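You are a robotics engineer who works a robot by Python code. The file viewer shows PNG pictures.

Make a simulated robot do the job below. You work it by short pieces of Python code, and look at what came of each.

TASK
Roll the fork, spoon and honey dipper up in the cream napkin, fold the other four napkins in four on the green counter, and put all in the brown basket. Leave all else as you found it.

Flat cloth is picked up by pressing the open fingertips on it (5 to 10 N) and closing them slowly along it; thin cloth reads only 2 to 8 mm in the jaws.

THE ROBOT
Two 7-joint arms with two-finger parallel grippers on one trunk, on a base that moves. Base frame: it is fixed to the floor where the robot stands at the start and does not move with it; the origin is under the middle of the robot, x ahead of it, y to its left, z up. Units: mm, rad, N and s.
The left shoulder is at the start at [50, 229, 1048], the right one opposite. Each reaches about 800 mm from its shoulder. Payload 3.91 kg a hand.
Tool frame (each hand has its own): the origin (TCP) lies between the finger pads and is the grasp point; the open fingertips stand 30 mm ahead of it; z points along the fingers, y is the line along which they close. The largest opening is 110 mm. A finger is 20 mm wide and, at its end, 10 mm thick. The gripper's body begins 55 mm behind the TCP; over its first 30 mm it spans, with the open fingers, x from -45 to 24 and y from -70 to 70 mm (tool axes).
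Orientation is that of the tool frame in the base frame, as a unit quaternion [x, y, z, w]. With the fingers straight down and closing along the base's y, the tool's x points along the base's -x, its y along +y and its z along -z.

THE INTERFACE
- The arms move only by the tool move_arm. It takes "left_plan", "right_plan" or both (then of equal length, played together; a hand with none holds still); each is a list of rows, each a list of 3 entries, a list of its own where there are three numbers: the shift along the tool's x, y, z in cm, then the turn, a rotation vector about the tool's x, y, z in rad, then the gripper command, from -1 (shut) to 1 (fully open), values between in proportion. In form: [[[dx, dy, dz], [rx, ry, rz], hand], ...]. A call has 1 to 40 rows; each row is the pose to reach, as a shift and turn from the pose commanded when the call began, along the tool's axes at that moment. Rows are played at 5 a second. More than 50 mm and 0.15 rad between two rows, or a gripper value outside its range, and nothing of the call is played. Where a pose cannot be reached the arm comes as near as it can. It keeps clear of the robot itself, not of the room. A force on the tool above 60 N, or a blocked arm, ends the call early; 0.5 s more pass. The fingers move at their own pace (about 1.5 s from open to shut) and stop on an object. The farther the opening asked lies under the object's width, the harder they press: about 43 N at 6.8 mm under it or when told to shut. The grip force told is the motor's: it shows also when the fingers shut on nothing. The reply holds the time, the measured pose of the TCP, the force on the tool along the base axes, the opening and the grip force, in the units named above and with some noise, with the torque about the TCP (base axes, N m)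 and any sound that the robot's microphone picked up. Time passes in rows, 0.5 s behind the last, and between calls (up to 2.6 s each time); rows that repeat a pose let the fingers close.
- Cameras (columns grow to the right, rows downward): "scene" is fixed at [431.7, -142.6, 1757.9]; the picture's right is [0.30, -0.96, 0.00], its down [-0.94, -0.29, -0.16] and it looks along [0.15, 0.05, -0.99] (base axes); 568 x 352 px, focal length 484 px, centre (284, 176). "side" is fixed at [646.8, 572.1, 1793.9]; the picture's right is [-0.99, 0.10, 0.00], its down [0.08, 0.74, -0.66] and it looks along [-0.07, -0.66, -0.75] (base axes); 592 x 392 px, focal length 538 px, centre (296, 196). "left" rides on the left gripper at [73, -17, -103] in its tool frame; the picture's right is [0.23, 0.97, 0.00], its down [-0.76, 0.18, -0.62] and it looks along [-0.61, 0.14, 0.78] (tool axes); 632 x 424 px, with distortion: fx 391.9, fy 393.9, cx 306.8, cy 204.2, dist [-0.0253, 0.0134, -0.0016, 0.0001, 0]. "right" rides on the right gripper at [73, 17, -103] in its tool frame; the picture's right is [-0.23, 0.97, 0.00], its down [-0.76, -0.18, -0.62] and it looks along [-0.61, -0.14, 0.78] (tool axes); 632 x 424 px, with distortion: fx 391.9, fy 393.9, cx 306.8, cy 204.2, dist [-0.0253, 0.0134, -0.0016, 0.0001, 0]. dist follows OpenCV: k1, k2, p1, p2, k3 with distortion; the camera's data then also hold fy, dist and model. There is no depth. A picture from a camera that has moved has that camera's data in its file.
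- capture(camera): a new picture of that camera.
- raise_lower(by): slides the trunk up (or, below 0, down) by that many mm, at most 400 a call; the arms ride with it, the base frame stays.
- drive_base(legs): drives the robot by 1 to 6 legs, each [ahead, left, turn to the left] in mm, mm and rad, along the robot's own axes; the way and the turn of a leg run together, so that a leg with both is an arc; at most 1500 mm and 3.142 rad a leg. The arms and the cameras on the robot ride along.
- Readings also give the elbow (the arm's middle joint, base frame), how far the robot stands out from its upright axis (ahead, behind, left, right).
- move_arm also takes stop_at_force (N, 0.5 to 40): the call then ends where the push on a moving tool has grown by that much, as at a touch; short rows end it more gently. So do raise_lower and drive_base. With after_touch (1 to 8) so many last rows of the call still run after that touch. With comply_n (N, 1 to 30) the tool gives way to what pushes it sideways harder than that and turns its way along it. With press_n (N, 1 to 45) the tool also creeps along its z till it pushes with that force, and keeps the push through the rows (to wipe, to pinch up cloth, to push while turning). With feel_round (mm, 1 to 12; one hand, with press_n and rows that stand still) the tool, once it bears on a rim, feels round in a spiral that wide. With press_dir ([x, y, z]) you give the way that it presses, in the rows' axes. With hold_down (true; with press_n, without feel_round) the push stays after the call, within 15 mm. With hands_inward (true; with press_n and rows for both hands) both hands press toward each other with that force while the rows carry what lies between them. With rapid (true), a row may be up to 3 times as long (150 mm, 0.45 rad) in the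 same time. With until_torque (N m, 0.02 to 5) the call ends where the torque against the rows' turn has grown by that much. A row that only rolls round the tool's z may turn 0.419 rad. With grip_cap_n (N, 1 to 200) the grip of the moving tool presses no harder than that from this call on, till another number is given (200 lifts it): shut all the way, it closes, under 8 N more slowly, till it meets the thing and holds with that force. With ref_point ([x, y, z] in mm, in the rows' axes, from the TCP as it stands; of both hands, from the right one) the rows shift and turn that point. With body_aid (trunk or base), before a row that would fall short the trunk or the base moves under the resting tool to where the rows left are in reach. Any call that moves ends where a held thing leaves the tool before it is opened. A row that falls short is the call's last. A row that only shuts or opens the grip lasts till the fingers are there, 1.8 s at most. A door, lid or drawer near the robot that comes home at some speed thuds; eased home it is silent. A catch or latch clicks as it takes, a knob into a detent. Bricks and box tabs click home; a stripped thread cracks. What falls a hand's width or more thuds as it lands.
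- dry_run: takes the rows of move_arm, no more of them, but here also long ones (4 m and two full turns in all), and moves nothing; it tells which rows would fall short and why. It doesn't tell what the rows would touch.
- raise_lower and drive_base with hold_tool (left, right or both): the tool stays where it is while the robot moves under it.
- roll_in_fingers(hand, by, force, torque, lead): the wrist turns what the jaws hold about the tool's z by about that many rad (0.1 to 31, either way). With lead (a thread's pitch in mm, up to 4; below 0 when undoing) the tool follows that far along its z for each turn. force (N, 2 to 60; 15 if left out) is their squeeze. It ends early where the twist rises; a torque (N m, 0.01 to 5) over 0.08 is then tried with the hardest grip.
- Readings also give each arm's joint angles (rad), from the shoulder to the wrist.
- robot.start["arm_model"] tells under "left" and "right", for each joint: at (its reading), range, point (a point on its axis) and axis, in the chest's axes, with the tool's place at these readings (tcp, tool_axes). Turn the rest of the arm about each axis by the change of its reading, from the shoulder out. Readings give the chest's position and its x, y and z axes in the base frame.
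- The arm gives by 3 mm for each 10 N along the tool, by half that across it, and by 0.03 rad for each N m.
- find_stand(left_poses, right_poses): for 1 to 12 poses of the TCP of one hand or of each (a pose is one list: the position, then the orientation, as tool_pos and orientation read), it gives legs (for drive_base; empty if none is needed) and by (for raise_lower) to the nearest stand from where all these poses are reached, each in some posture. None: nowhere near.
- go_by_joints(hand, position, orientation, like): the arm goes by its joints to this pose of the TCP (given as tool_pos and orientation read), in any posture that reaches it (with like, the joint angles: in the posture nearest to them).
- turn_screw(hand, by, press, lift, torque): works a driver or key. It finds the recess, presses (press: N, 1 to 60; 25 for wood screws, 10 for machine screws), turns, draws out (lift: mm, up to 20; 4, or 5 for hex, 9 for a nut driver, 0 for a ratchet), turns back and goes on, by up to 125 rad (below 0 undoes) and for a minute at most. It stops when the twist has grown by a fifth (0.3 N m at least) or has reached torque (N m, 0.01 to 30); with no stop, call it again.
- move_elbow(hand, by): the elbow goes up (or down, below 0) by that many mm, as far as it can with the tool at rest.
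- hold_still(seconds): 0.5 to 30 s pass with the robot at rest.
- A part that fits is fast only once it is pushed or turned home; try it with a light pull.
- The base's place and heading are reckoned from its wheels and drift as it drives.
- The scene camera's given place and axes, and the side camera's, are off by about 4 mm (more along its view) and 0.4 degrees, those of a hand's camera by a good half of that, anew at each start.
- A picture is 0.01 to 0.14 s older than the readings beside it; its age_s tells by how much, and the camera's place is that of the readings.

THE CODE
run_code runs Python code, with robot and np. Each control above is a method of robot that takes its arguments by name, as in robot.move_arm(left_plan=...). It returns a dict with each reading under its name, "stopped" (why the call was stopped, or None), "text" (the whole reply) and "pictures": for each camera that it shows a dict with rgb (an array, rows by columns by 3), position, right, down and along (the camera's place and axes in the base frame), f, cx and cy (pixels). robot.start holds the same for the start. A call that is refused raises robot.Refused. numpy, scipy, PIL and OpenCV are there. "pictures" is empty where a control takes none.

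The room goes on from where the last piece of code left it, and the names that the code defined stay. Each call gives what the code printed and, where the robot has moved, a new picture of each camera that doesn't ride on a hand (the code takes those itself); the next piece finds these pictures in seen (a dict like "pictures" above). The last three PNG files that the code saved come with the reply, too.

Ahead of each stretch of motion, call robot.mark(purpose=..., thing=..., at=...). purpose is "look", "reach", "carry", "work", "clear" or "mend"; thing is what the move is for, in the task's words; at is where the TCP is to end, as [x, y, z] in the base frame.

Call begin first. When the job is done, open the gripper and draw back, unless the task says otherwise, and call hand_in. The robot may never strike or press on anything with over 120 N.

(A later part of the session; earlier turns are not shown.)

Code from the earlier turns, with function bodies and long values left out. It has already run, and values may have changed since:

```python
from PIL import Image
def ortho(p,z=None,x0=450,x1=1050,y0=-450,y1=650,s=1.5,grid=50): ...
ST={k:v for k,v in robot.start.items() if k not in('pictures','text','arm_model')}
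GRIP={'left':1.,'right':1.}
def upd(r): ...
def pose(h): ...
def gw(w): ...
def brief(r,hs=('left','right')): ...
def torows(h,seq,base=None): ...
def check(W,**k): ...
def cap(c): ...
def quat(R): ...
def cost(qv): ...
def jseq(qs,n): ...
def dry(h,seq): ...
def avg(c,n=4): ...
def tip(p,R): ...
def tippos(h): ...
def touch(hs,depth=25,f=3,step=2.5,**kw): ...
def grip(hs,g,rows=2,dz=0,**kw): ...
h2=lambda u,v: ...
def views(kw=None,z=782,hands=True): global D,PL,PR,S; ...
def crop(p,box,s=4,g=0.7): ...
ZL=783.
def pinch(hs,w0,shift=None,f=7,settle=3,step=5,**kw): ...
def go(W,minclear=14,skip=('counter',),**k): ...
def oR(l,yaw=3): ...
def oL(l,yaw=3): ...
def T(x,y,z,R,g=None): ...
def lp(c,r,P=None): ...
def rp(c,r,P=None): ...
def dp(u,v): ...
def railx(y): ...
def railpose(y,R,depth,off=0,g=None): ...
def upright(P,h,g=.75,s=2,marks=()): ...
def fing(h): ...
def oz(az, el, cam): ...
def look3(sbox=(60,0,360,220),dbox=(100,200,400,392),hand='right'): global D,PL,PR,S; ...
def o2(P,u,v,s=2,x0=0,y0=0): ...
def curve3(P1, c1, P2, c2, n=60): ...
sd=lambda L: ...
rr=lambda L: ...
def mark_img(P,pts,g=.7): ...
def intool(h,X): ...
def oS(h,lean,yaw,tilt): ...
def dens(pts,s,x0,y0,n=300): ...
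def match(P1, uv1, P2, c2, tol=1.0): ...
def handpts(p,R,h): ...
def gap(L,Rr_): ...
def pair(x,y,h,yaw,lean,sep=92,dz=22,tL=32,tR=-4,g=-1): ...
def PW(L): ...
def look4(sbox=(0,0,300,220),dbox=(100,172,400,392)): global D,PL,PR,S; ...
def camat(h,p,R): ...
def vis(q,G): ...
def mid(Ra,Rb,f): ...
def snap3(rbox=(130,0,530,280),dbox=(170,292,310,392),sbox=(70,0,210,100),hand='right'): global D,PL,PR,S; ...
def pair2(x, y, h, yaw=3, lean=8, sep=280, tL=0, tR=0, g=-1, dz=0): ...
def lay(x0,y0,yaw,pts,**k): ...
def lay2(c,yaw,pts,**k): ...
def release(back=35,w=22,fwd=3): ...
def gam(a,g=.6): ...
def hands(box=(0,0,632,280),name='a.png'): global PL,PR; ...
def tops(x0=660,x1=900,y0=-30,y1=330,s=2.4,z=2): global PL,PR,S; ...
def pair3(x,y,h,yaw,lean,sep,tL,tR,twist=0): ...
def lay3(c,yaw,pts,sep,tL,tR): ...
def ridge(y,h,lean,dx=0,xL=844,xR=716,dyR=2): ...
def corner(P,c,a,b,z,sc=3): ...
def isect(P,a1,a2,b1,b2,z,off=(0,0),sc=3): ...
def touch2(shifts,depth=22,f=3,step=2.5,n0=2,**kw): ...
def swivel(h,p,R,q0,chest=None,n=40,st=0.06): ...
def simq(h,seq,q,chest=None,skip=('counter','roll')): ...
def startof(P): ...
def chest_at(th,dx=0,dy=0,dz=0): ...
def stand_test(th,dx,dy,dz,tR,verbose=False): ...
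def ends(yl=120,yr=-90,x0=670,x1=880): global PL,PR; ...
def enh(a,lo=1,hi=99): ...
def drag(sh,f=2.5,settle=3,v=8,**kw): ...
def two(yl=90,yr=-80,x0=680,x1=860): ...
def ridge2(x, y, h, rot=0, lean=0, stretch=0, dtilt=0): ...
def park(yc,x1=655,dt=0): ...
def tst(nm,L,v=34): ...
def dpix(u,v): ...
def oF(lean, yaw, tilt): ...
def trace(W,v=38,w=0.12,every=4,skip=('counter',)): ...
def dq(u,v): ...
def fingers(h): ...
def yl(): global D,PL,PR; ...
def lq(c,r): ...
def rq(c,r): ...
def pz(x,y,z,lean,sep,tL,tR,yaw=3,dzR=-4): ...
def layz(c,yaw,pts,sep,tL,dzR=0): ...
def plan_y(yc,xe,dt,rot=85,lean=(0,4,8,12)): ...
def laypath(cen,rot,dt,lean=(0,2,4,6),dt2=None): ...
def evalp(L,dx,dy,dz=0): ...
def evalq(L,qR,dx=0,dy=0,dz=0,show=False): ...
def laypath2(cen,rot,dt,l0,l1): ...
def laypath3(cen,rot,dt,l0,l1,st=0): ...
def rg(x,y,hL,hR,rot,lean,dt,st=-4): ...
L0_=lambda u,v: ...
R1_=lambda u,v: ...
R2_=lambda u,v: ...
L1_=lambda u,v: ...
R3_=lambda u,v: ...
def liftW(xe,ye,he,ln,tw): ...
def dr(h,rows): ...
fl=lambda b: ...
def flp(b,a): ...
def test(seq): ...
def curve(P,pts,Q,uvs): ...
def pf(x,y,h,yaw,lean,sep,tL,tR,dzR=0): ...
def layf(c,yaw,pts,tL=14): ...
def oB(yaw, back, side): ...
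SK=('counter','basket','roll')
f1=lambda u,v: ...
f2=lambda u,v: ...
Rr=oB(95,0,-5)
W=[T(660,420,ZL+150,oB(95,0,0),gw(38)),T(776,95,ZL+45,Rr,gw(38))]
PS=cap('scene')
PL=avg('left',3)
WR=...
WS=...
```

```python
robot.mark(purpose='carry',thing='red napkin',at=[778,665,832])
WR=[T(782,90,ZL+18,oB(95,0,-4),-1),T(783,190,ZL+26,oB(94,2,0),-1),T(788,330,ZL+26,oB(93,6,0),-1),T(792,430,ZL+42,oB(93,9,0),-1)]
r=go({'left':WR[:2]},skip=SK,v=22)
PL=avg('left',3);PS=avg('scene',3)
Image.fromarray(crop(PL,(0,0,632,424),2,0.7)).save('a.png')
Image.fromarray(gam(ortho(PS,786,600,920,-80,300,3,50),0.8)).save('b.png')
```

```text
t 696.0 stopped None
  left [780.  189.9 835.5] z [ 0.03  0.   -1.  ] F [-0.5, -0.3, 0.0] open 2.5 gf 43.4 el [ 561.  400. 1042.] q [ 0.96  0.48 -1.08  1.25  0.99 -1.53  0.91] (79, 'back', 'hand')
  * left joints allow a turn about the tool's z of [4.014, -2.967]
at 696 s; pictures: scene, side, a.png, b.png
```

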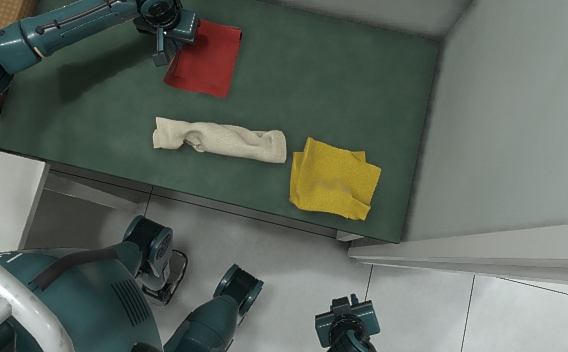

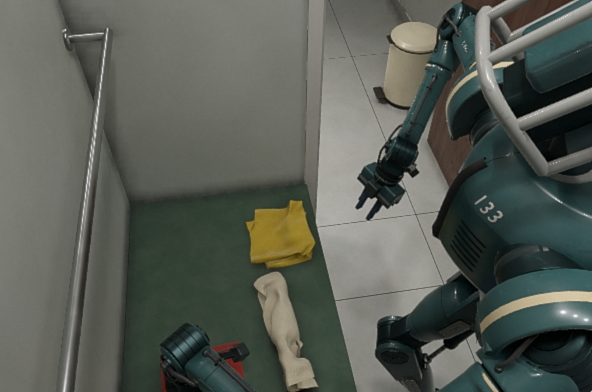

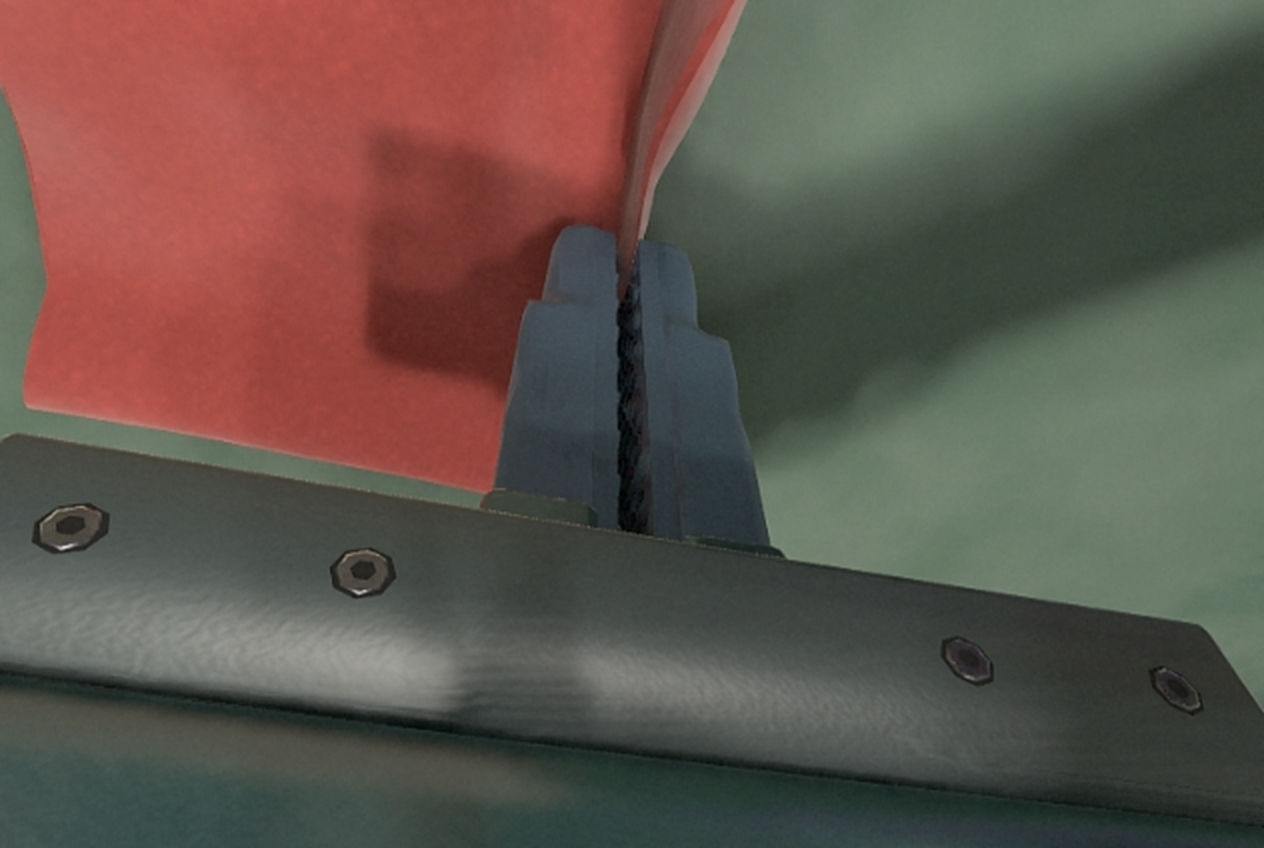

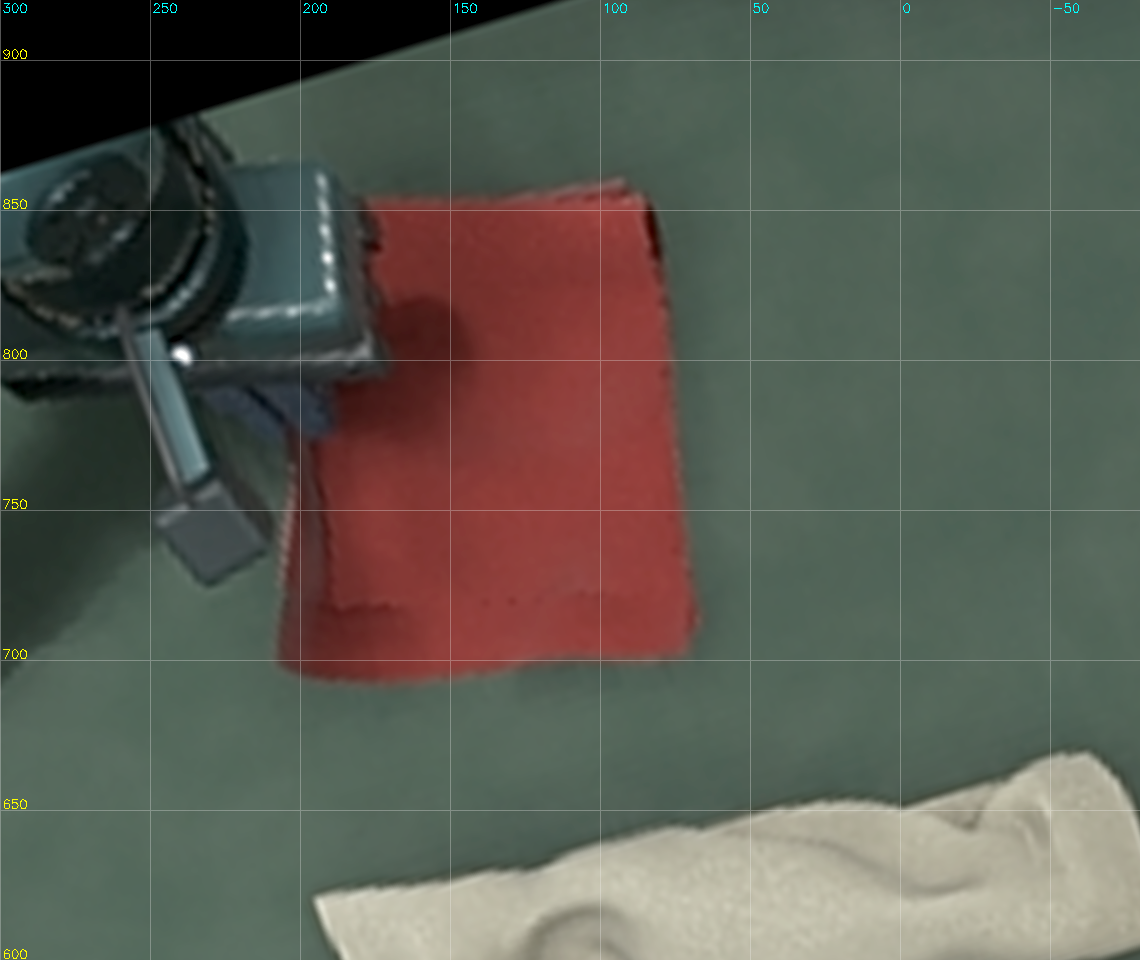

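```python
WS=[T(788,330,ZL+26,oB(93,3,0),-1),T(792,430,ZL+44,oB(93,4,0),-1),T(794,488,ZL+86,oB(93,5,1),-1),T(795,550,ZL+88,oB(93,6,3),-1),T(795,605,ZL+58,oB(93,7,5),-1),T(794,648,ZL+34,oB(93,8,7),-1),T(794,664,ZL+22,oB(93,8,7),-1)]
trace({'left':WS},skip=SK,v=24)
r=go({'left':WS},skip=SK,v=[32,28,22,22,22,20,16])
PL=avg('left',3)
Image.fromarray(crop(PL,(0,0,632,424),2,0.7)).save('a.png')
Image.fromarray(gam(ortho(PL,ZL+10,660,940,480,800,3,20),0.7)).save('b.png')
```

```text
left 3 0 [ 0.91  0.68 -1.04  1.33  1.04 -1.49  0.79] [ 540.  457. 1050.] (72, 'back', 'hand')
    left 7 0 [ 0.87  0.87 -0.99  1.34  1.12 -1.43  0.61] [ 514.  508. 1067.] (65, 'back', 'hand')
    left 11 0 [ 0.87  1.02 -0.94  1.31  1.2  -1.42  0.44] [ 492.  544. 1092.] (60, 'back', 'hand')
    left 15 0 [ 0.89  1.13 -0.91  1.21  1.24 -1.42  0.25] [ 475.  566. 1114.] (57, 'back', 'hand')
    left 19 0 [ 0.85  1.12 -0.91  0.95  1.24 -1.26  0.01] [ 473.  564. 1107.] (58, 'back', 'hand')
    left 22 0 [ 0.85  1.06 -0.91  0.71  1.25 -1.17 -0.16] [ 485.  552. 1096.] (58, 'back', 'hand')
  worst (57, 'back', 'hand', 15)
every row is in reach
t 701.0 stopped None
  left [790.3 660.2 833.9] z [ 0.14  0.11 -0.98] F [-0.4, -0.5, 0.5] open 2.5 gf 43.0 el [ 487.  550. 1095.] q [ 0.85  1.05 -0.89  0.7   1.24 -1.18 -0.17] (-3, 'basket', 'hand')
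  * left joints allow a turn about the tool's z of [2.793, -3.142]
at 701 s; pictures: scene, side, a.png, b.png
```

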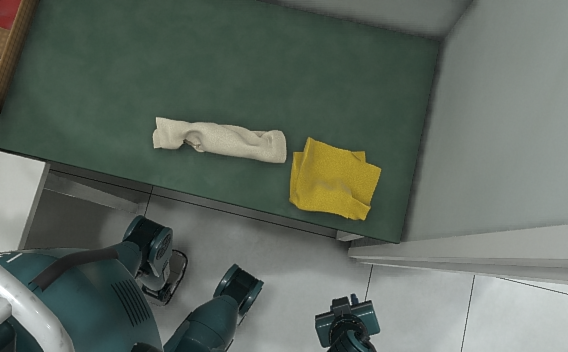

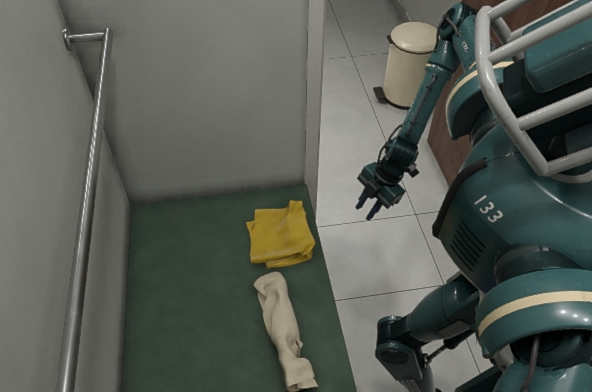

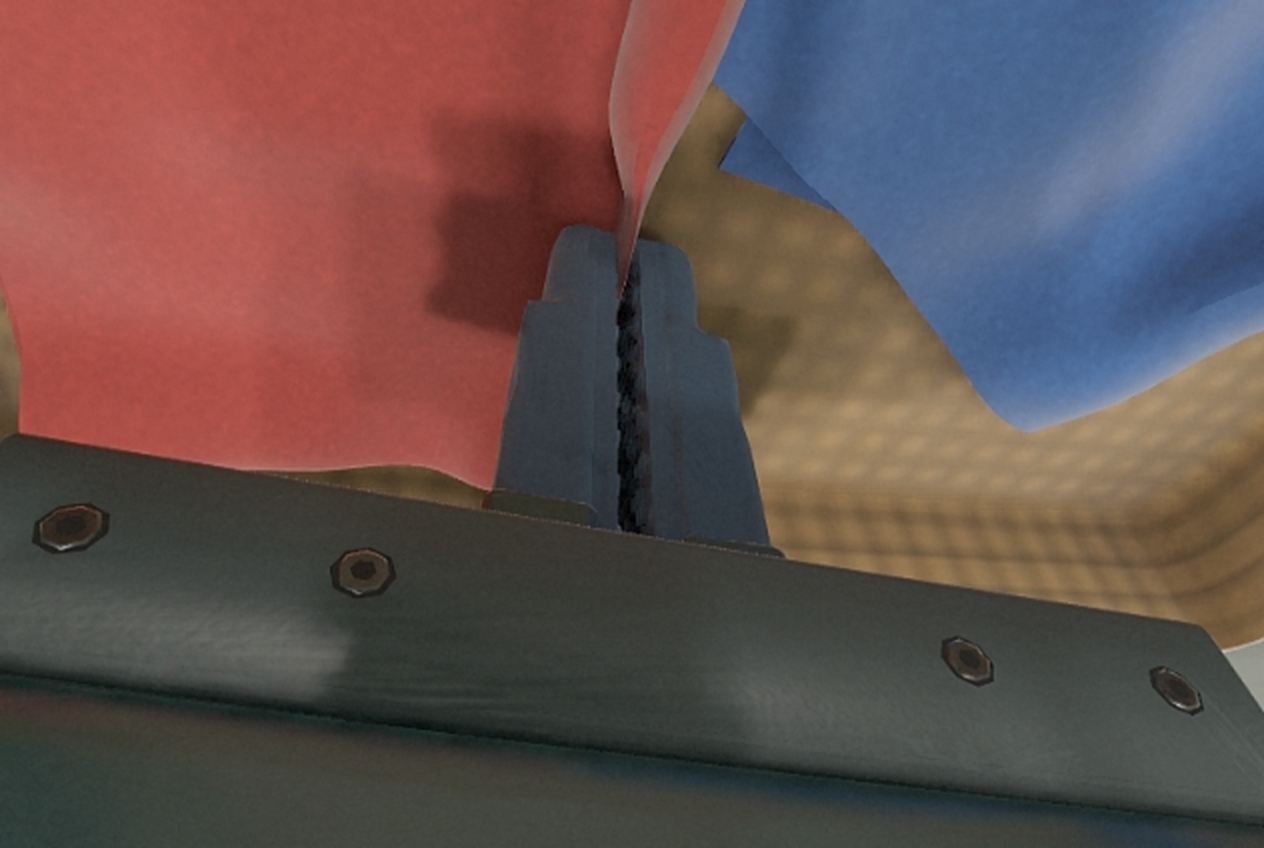

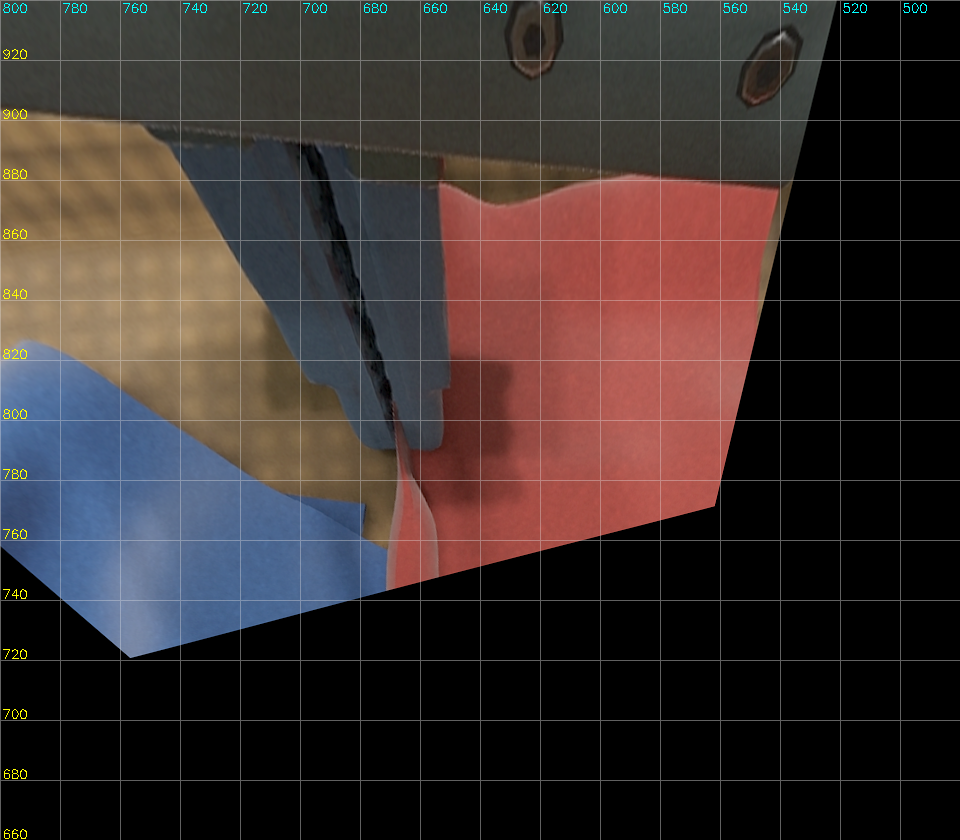

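```python
robot.mark(purpose='clear',thing='red napkin',at=[740,610,985])
R2=oB(93,9,7)
r=go({'left':[T(794,668,ZL+19,R2,gw(16)),T(793,686,ZL+19,R2,gw(26))]},skip=SK,v=9,hold=1)
W=[T(788,688,ZL+55,oB(93,9,7),gw(30)),T(728,610,ZL+170,oB(90,-6,5),gw(50))]
trace({'left':W},skip=SK)
r=go({'left':W},skip=SK,v=32)
PL=avg('left',4);PLr=PL
Image.fromarray(crop(PL,(0,0,632,424),2,0.7)).save('a.png')
Image.fromarray(gam(ortho(PL,ZL+12,560,950,460,900,2.4,50),0.7)).save('b.png')
```

```text
t 702.4 stopped None
  left [788.1 682.1 831.5] z [ 0.16  0.12 -0.98] F [-0.5, -0.1, 0.0] open 24.8 gf 0.0 el [ 489.  547. 1094.] q [ 0.86  1.04 -0.87  0.61  1.25 -1.14 -0.26] (-6, 'basket', 'hand')
  * left joints allow a turn about the tool's z of [2.618, -3.316]
    left 3 0 [ 0.96  1.21 -0.88  0.93  1.24 -1.51 -0.12] [ 465.  579. 1136.] (69, 'back', 'hand')
    left 6 0 [ 1.    1.29 -0.87  1.21  1.3  -1.76  0.06] [ 451.  590. 1152.] (88, 'back', 'hand')
  worst (63, 'back', 'hand', 0)
every row is in reach
t 704.6 stopped None
  left [730.3 607.  983. ] z [-0.1   0.09 -0.99] F [0.0, -0.4, 0.0] open 49.0 gf 0.1 el [ 450.  591. 1154.] q [ 1.01  1.3  -0.89  1.22  1.3  -1.75  0.06] (89, 'back', 'hand')
  * left joints allow a turn about the tool's z of [2.967, -2.967]
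at 705 s; pictures: scene, side, a.png, b.png
```

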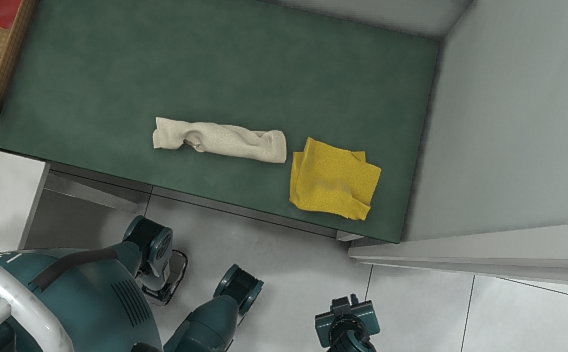

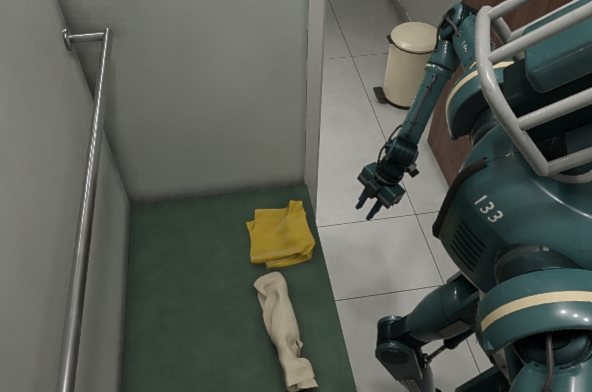

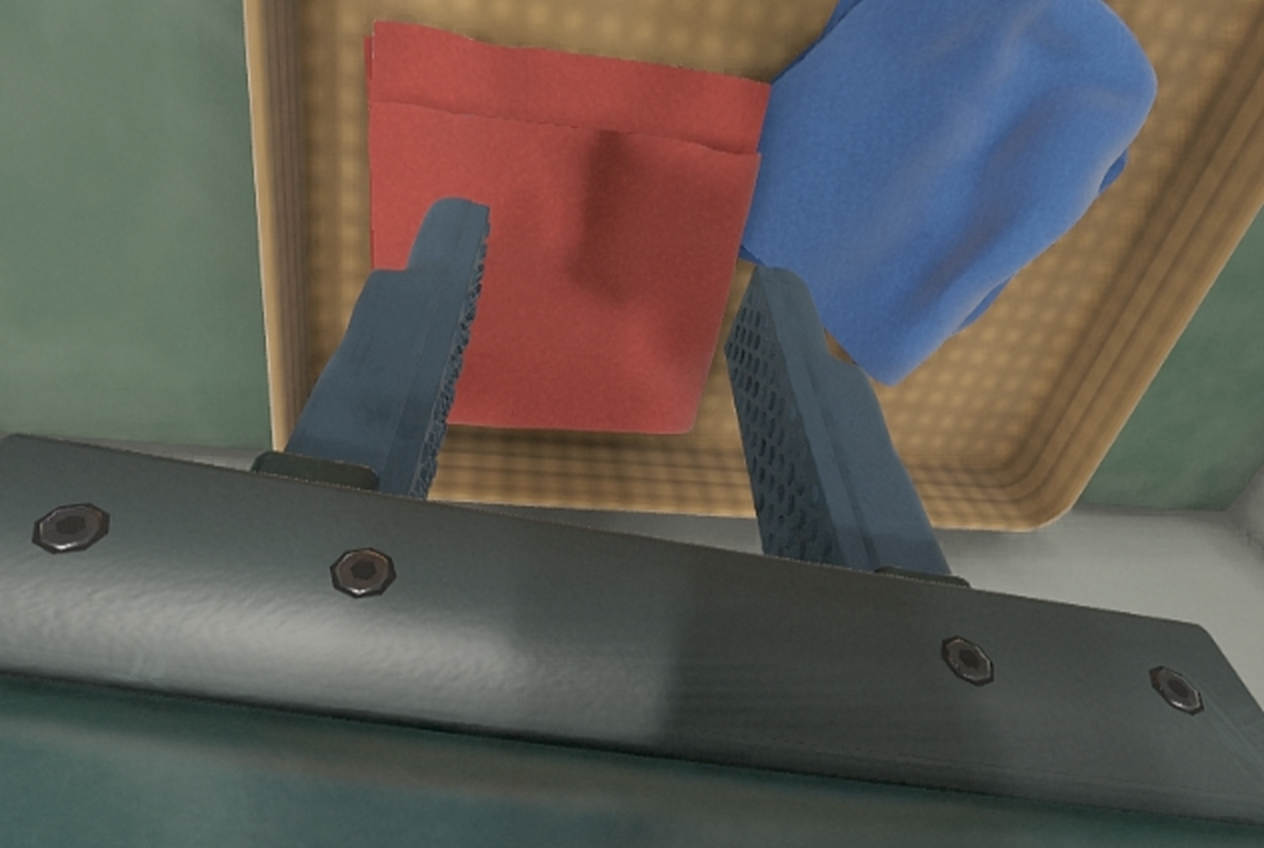

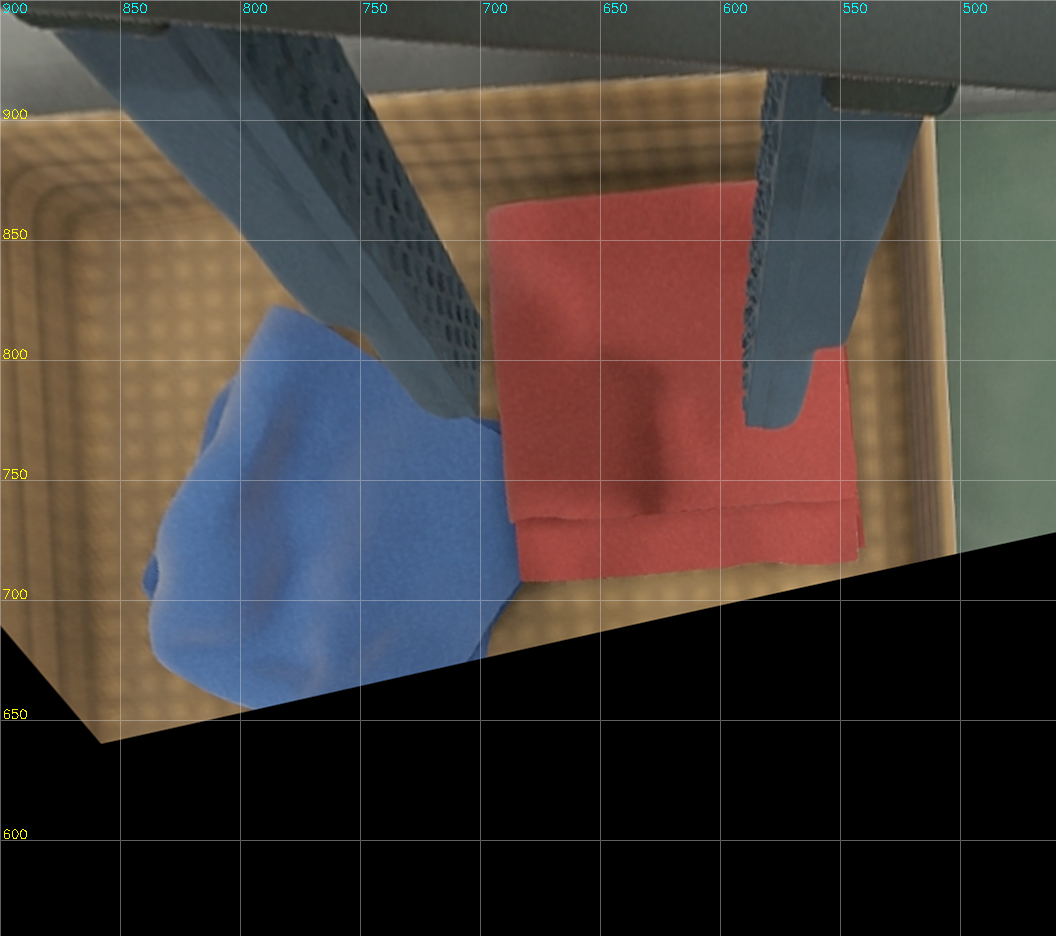

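```python
W=[T(660,420,ZL+155,oB(50,0,5),gw(75)),T(600,195,ZL+135,oB(10,0,4),gw(90))]
trace({'left':W})
robot.mark(purpose='reach',thing='cream napkin roll with fork, spoon and honey dipper',at=[621,45,815])
r=go({'left':W},v=40)
PL=avg('left',6);PR1=PL;PS=avg('scene',6);PD=avg('side',6)
Image.fromarray(crop(PL,(0,0,632,424),2,0.9)).save('a.png')
Image.fromarray(np.vstack([gam(ortho(PL,ZL+17,530,720,-130,230,4,20),1.0),gam(ortho(PS,ZL+17,530,720,-130,230,4,20),1.0)])).save('b.png')
print(tippos('left'),PL['position'])
```

```text
left 3 0 [ 0.9   1.4  -0.91  1.72  1.4  -1.66  0.09] [ 422.  606. 1163.] (129, 'rail', 'fore')
    left 7 0 [ 0.9   1.26 -0.95  2.06  1.34 -1.71  0.08] [ 452.  586. 1137.] (169, 'basket', 'hand')
    left 11 0 [ 0.97  0.86 -1.07  2.14  1.24 -1.86  0.07] [ 527.  503. 1082.] (148, 'basket', 'upper')
    left 13 0 [ 1.    0.73 -1.12  2.12  1.22 -1.88  0.05] [ 546.  468. 1071.] (141, 'basket', 'upper')
  worst (97, 'back', 'hand', 0)
every row is in reach
t 707.7 stopped None
  left [600.  193.1 949.3] z [ 0.01  0.07 -1.  ] F [-0.3, -0.2, 0.0] open 89.9 gf 0.1 el [ 555.  474. 1099.] q [ 1.12  0.76 -1.26  2.12  1.28 -1.79  0.09] (168, 'basket', 'upper')
  * left joints allow a turn about the tool's z of [3.142, -2.967]
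[600.15492682 195.24137422 919.37692338] [ 569.8  254.1 1055.8]
at 708 s; pictures: scene, side, a.png, b.png
```

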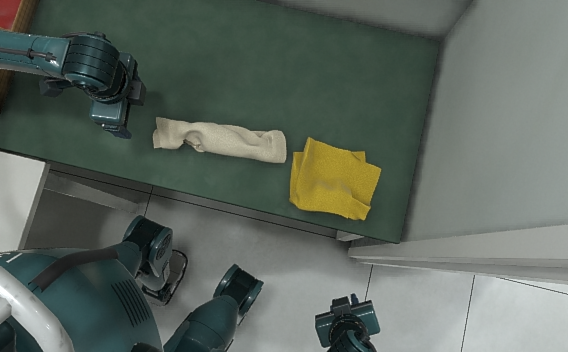

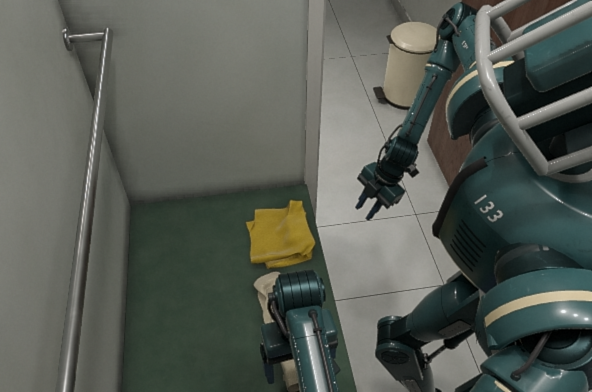

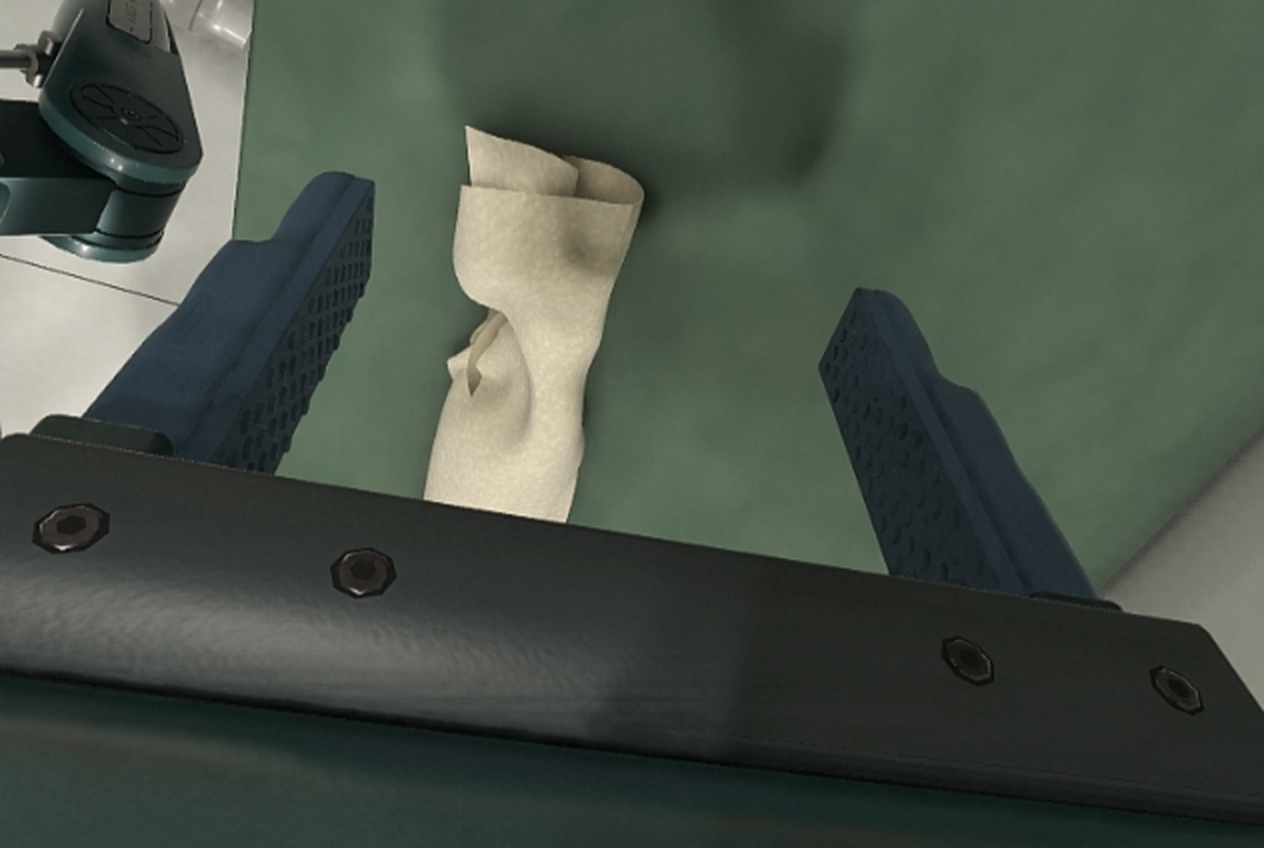

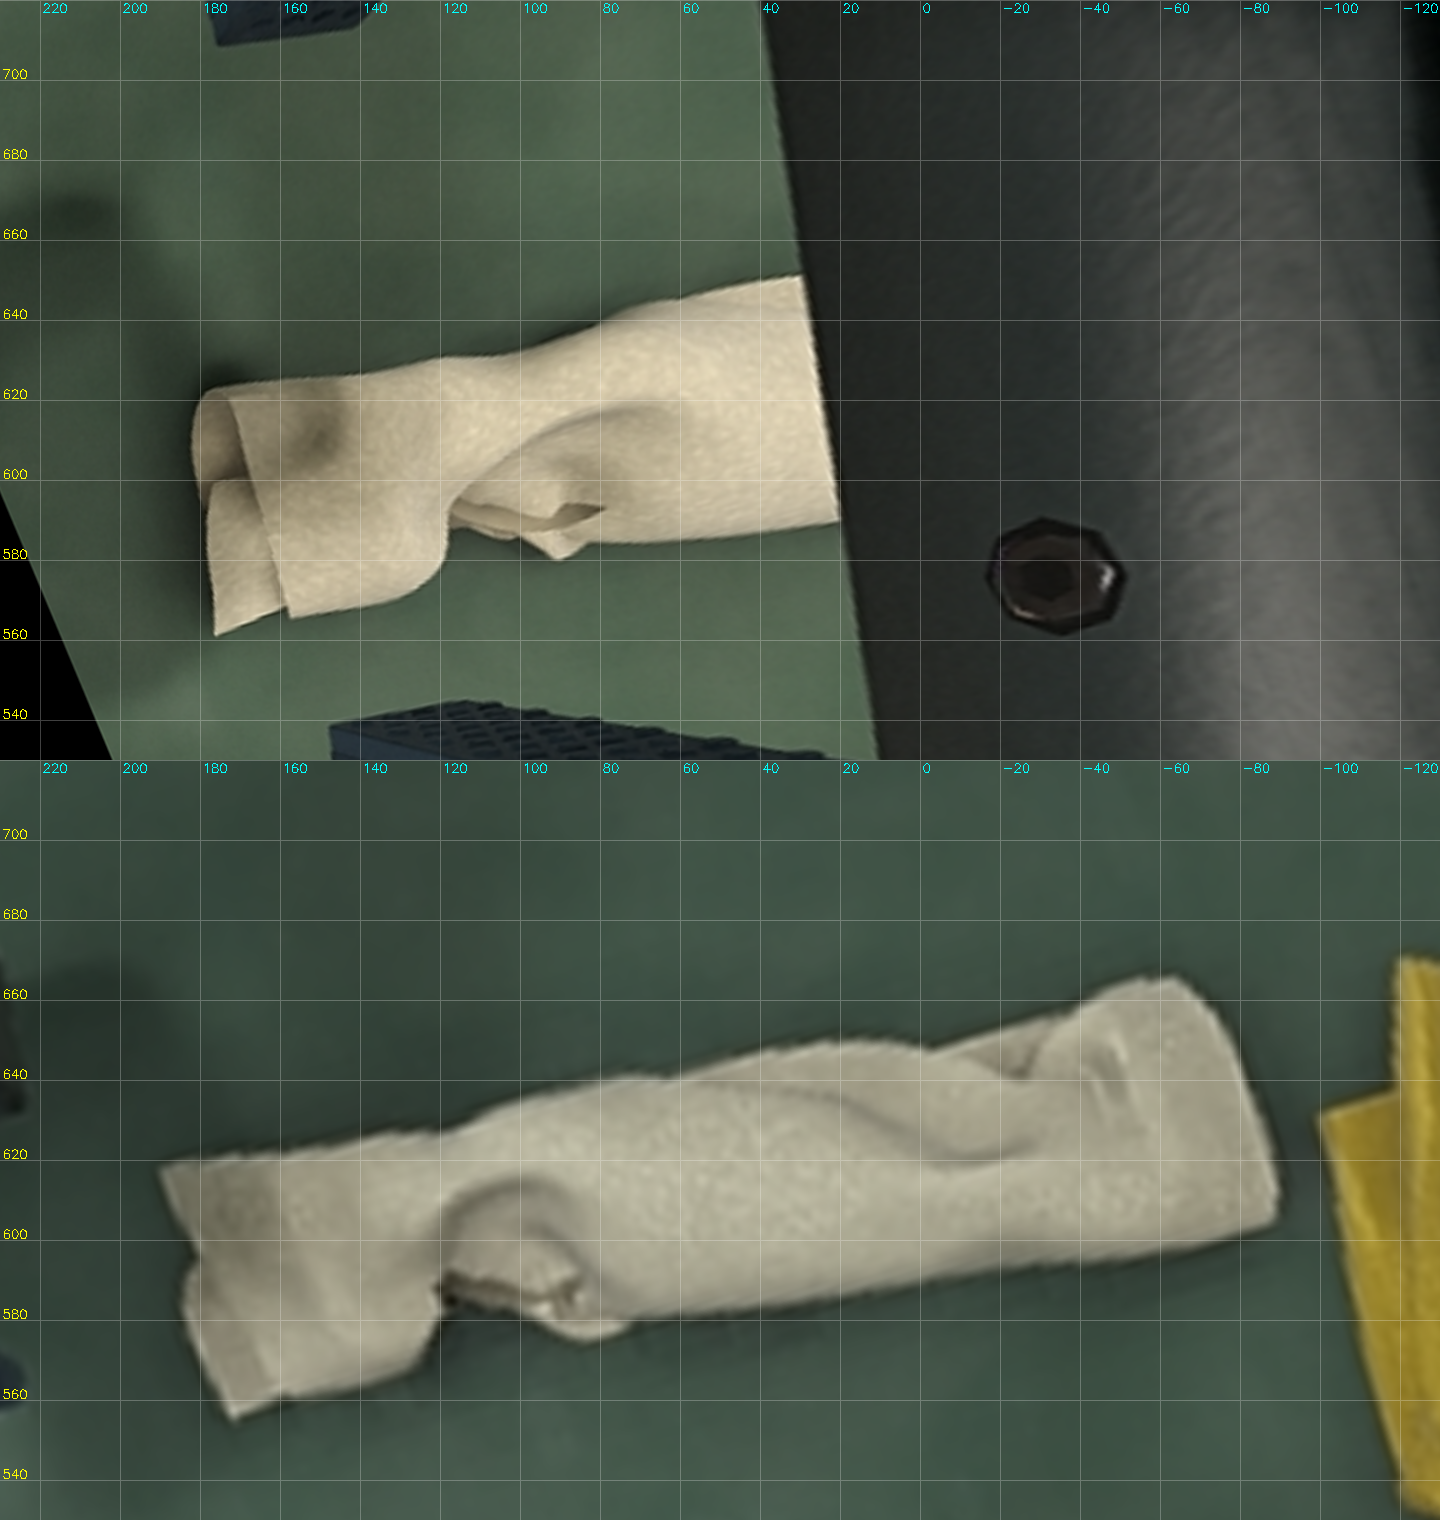

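```python
Rl=oB(9.5,0,0)
W=[T(614,65,ZL+70,Rl,gw(88)),T(617,45,ZL+30,Rl,gw(86)),T(617,45,ZL+8,Rl,gw(84))]
r=go({'left':W},v=[36,24,14],skip=('counter','roll'))
PL=avg('left',4);PR2=PL
Image.fromarray(crop(PL,(0,0,632,424),2,0.9)).save('a.png')
Image.fromarray(gam(ortho(PL,ZL+17,530,720,-130,230,4,20),1.0)).save('b.png')
print(tippos('left'))
```

```text
t 710.0 stopped None
  left [617.5  44.5 821.4] z [-0.   -0.01 -1.  ] F [-0.5, -0.2, 0.3] open 84.0 gf 0.2 el [ 567.  341. 1034.] q [ 1.    0.3  -1.44  1.58  1.03 -1.52  0.05] (64, 'roll', 'hand')
  * left joints allow a turn about the tool's z of [3.142, -3.491]
[617.39101144  44.27788181 791.40102027]
at 710 s; pictures: scene, side, a.png, b.png
```

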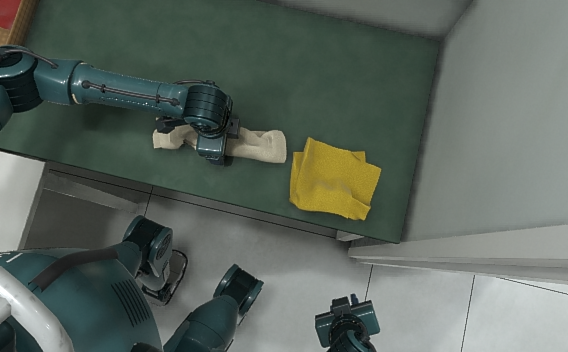

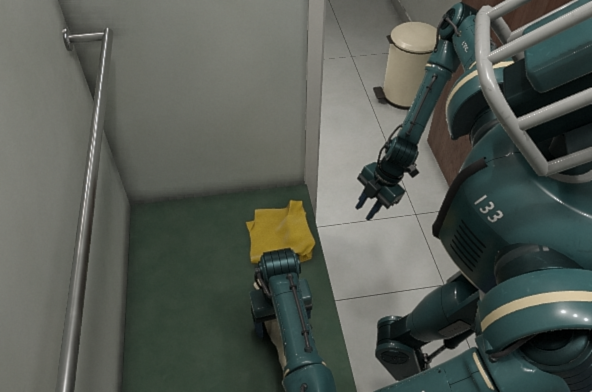

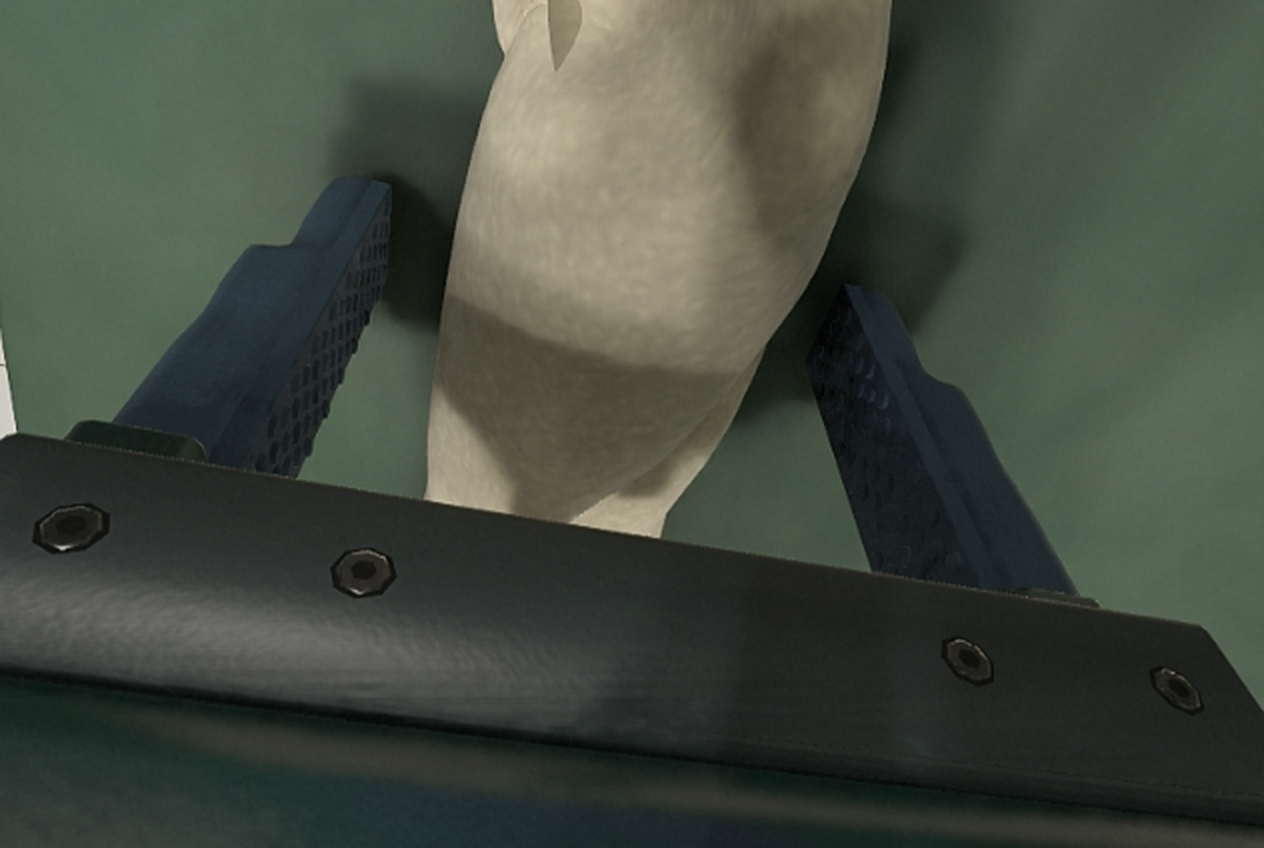

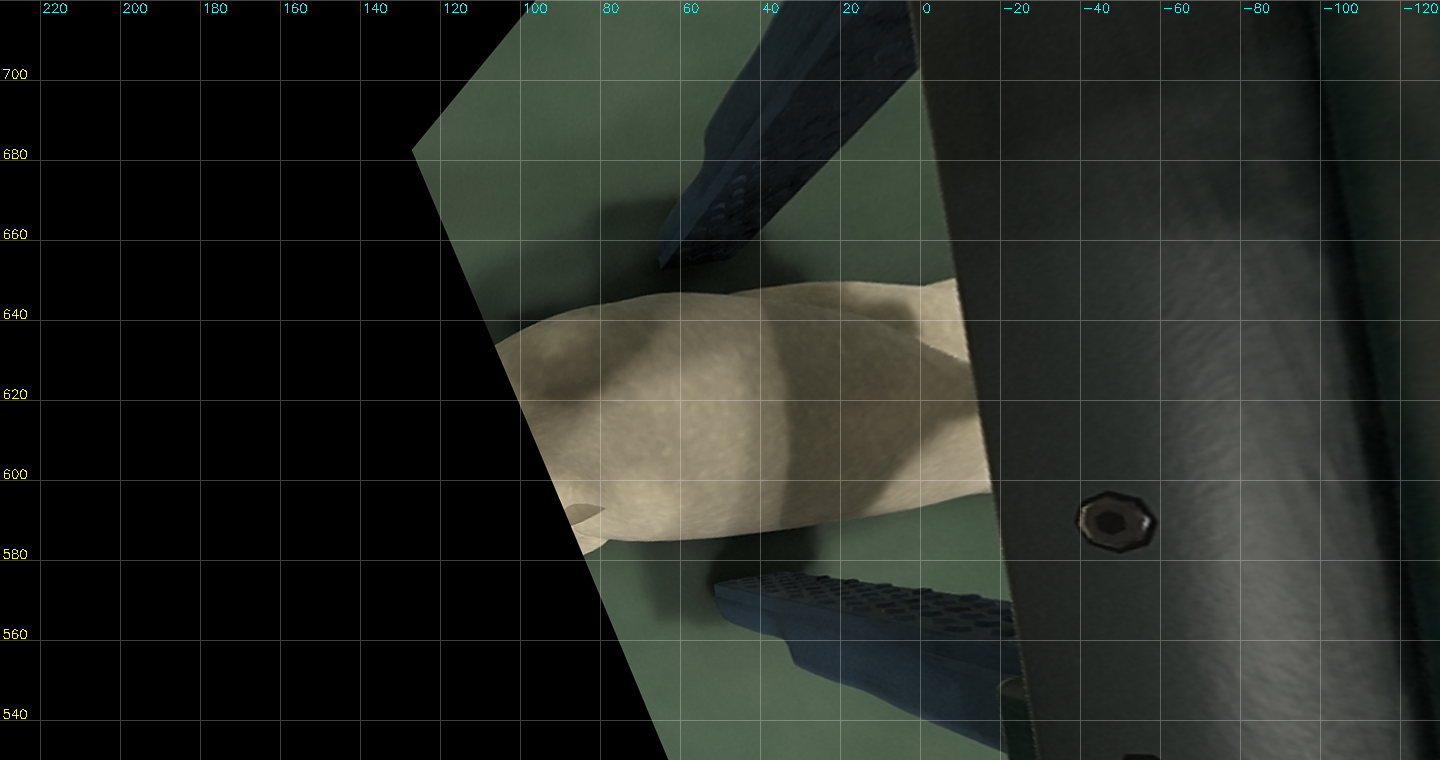

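```python
F0=np.array(r['left_force']);
p1=T(617,45,ZL+2,Rl)[0]
seq=[((pose('left')[0]+p1)/2,Rl,gw(80))]+[(p1,Rl,gw(w)) for w in (74,66,58,50,42,34)]+[(p1,Rl,-1)]*4
r=upd(robot.move_arm(left_plan=torows('left',seq),grip_cap_n=14));GRIP['left']=-1;brief(r,['left']);print(r['text'][:900])
PL=avg('left',4);PS=avg('scene',4)
Image.fromarray(crop(PL,(0,0,632,424),2,0.9)).save('a.png')
Image.fromarray(gam(ortho(PS,ZL+17,530,720,-130,230,4,20),1.0)).save('b.png')
print(tippos('left'))
```

```text
t 714.9 stopped None
  left [616.7  45.2 815.2] z [ 0.  0. -1.] F [-0.4, -0.3, 0.3] open 26.4 gf 12.3 el [ 566.  340. 1032.] q [ 0.99  0.3  -1.45  1.57  1.01 -1.52  0.05] (58, 'roll', 'hand')
  * left_mean force [-0.31, -0.2, 0.32]
  * right_mean force [0.76, 1.33, 0.57]
  * left joints allow a turn about the tool's z of [3.142, -3.491]
clock: 714.9
left_tool_pos: [616.7, 45.2, 815.2]
left_orientation: [0.645, 0.764, 0.001, 0.001]
left_force: [-0.4, -0.3, 0.3]
left_mean force: [-0.31, -0.2, 0.32]
left_ft_torque: [-0.01, -0.04, -0.01]
left_opening: 26.4
left_grip_force: 12.3
left_joint angles: [0.988, 0.295, -1.447, 1.574, 1.012, -1.517, 0.054]
left_elbow: [566.0, 339.9, 1032.1]
right_tool_pos: [363.2, -289.7, 753.3]
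right_orientation: [-0.296, 0.942, -0.046, 0.149]
right_force: [0.7, 1.3, 0.6]
right_mean force: [0.76, 1.33, 0.57]
right_ft_torque: [-0.17, 0.14, -0.06]
right_opening: 28.8
right_grip_force: 0.1
right_joint angles: [0.422, 1.506, -1.553, 2.164, 0.232, -0.609, 0.588]
right_elbow: [167.0, -432.9, 1160.0]
left joints allow a turn about the tool's z of: [3.142, -3.491]
trunk travel left (down, up): [-416.0, 87.0]
robot x, y, heading: [208.4, 102.1, -0.201]
stands out: [470.0, 300.0, 360.0, 600.0]
chest position
[616.78456342  45.20714198 785.20012003]
at 715 s; pictures: scene, side, a.png, b.png
```

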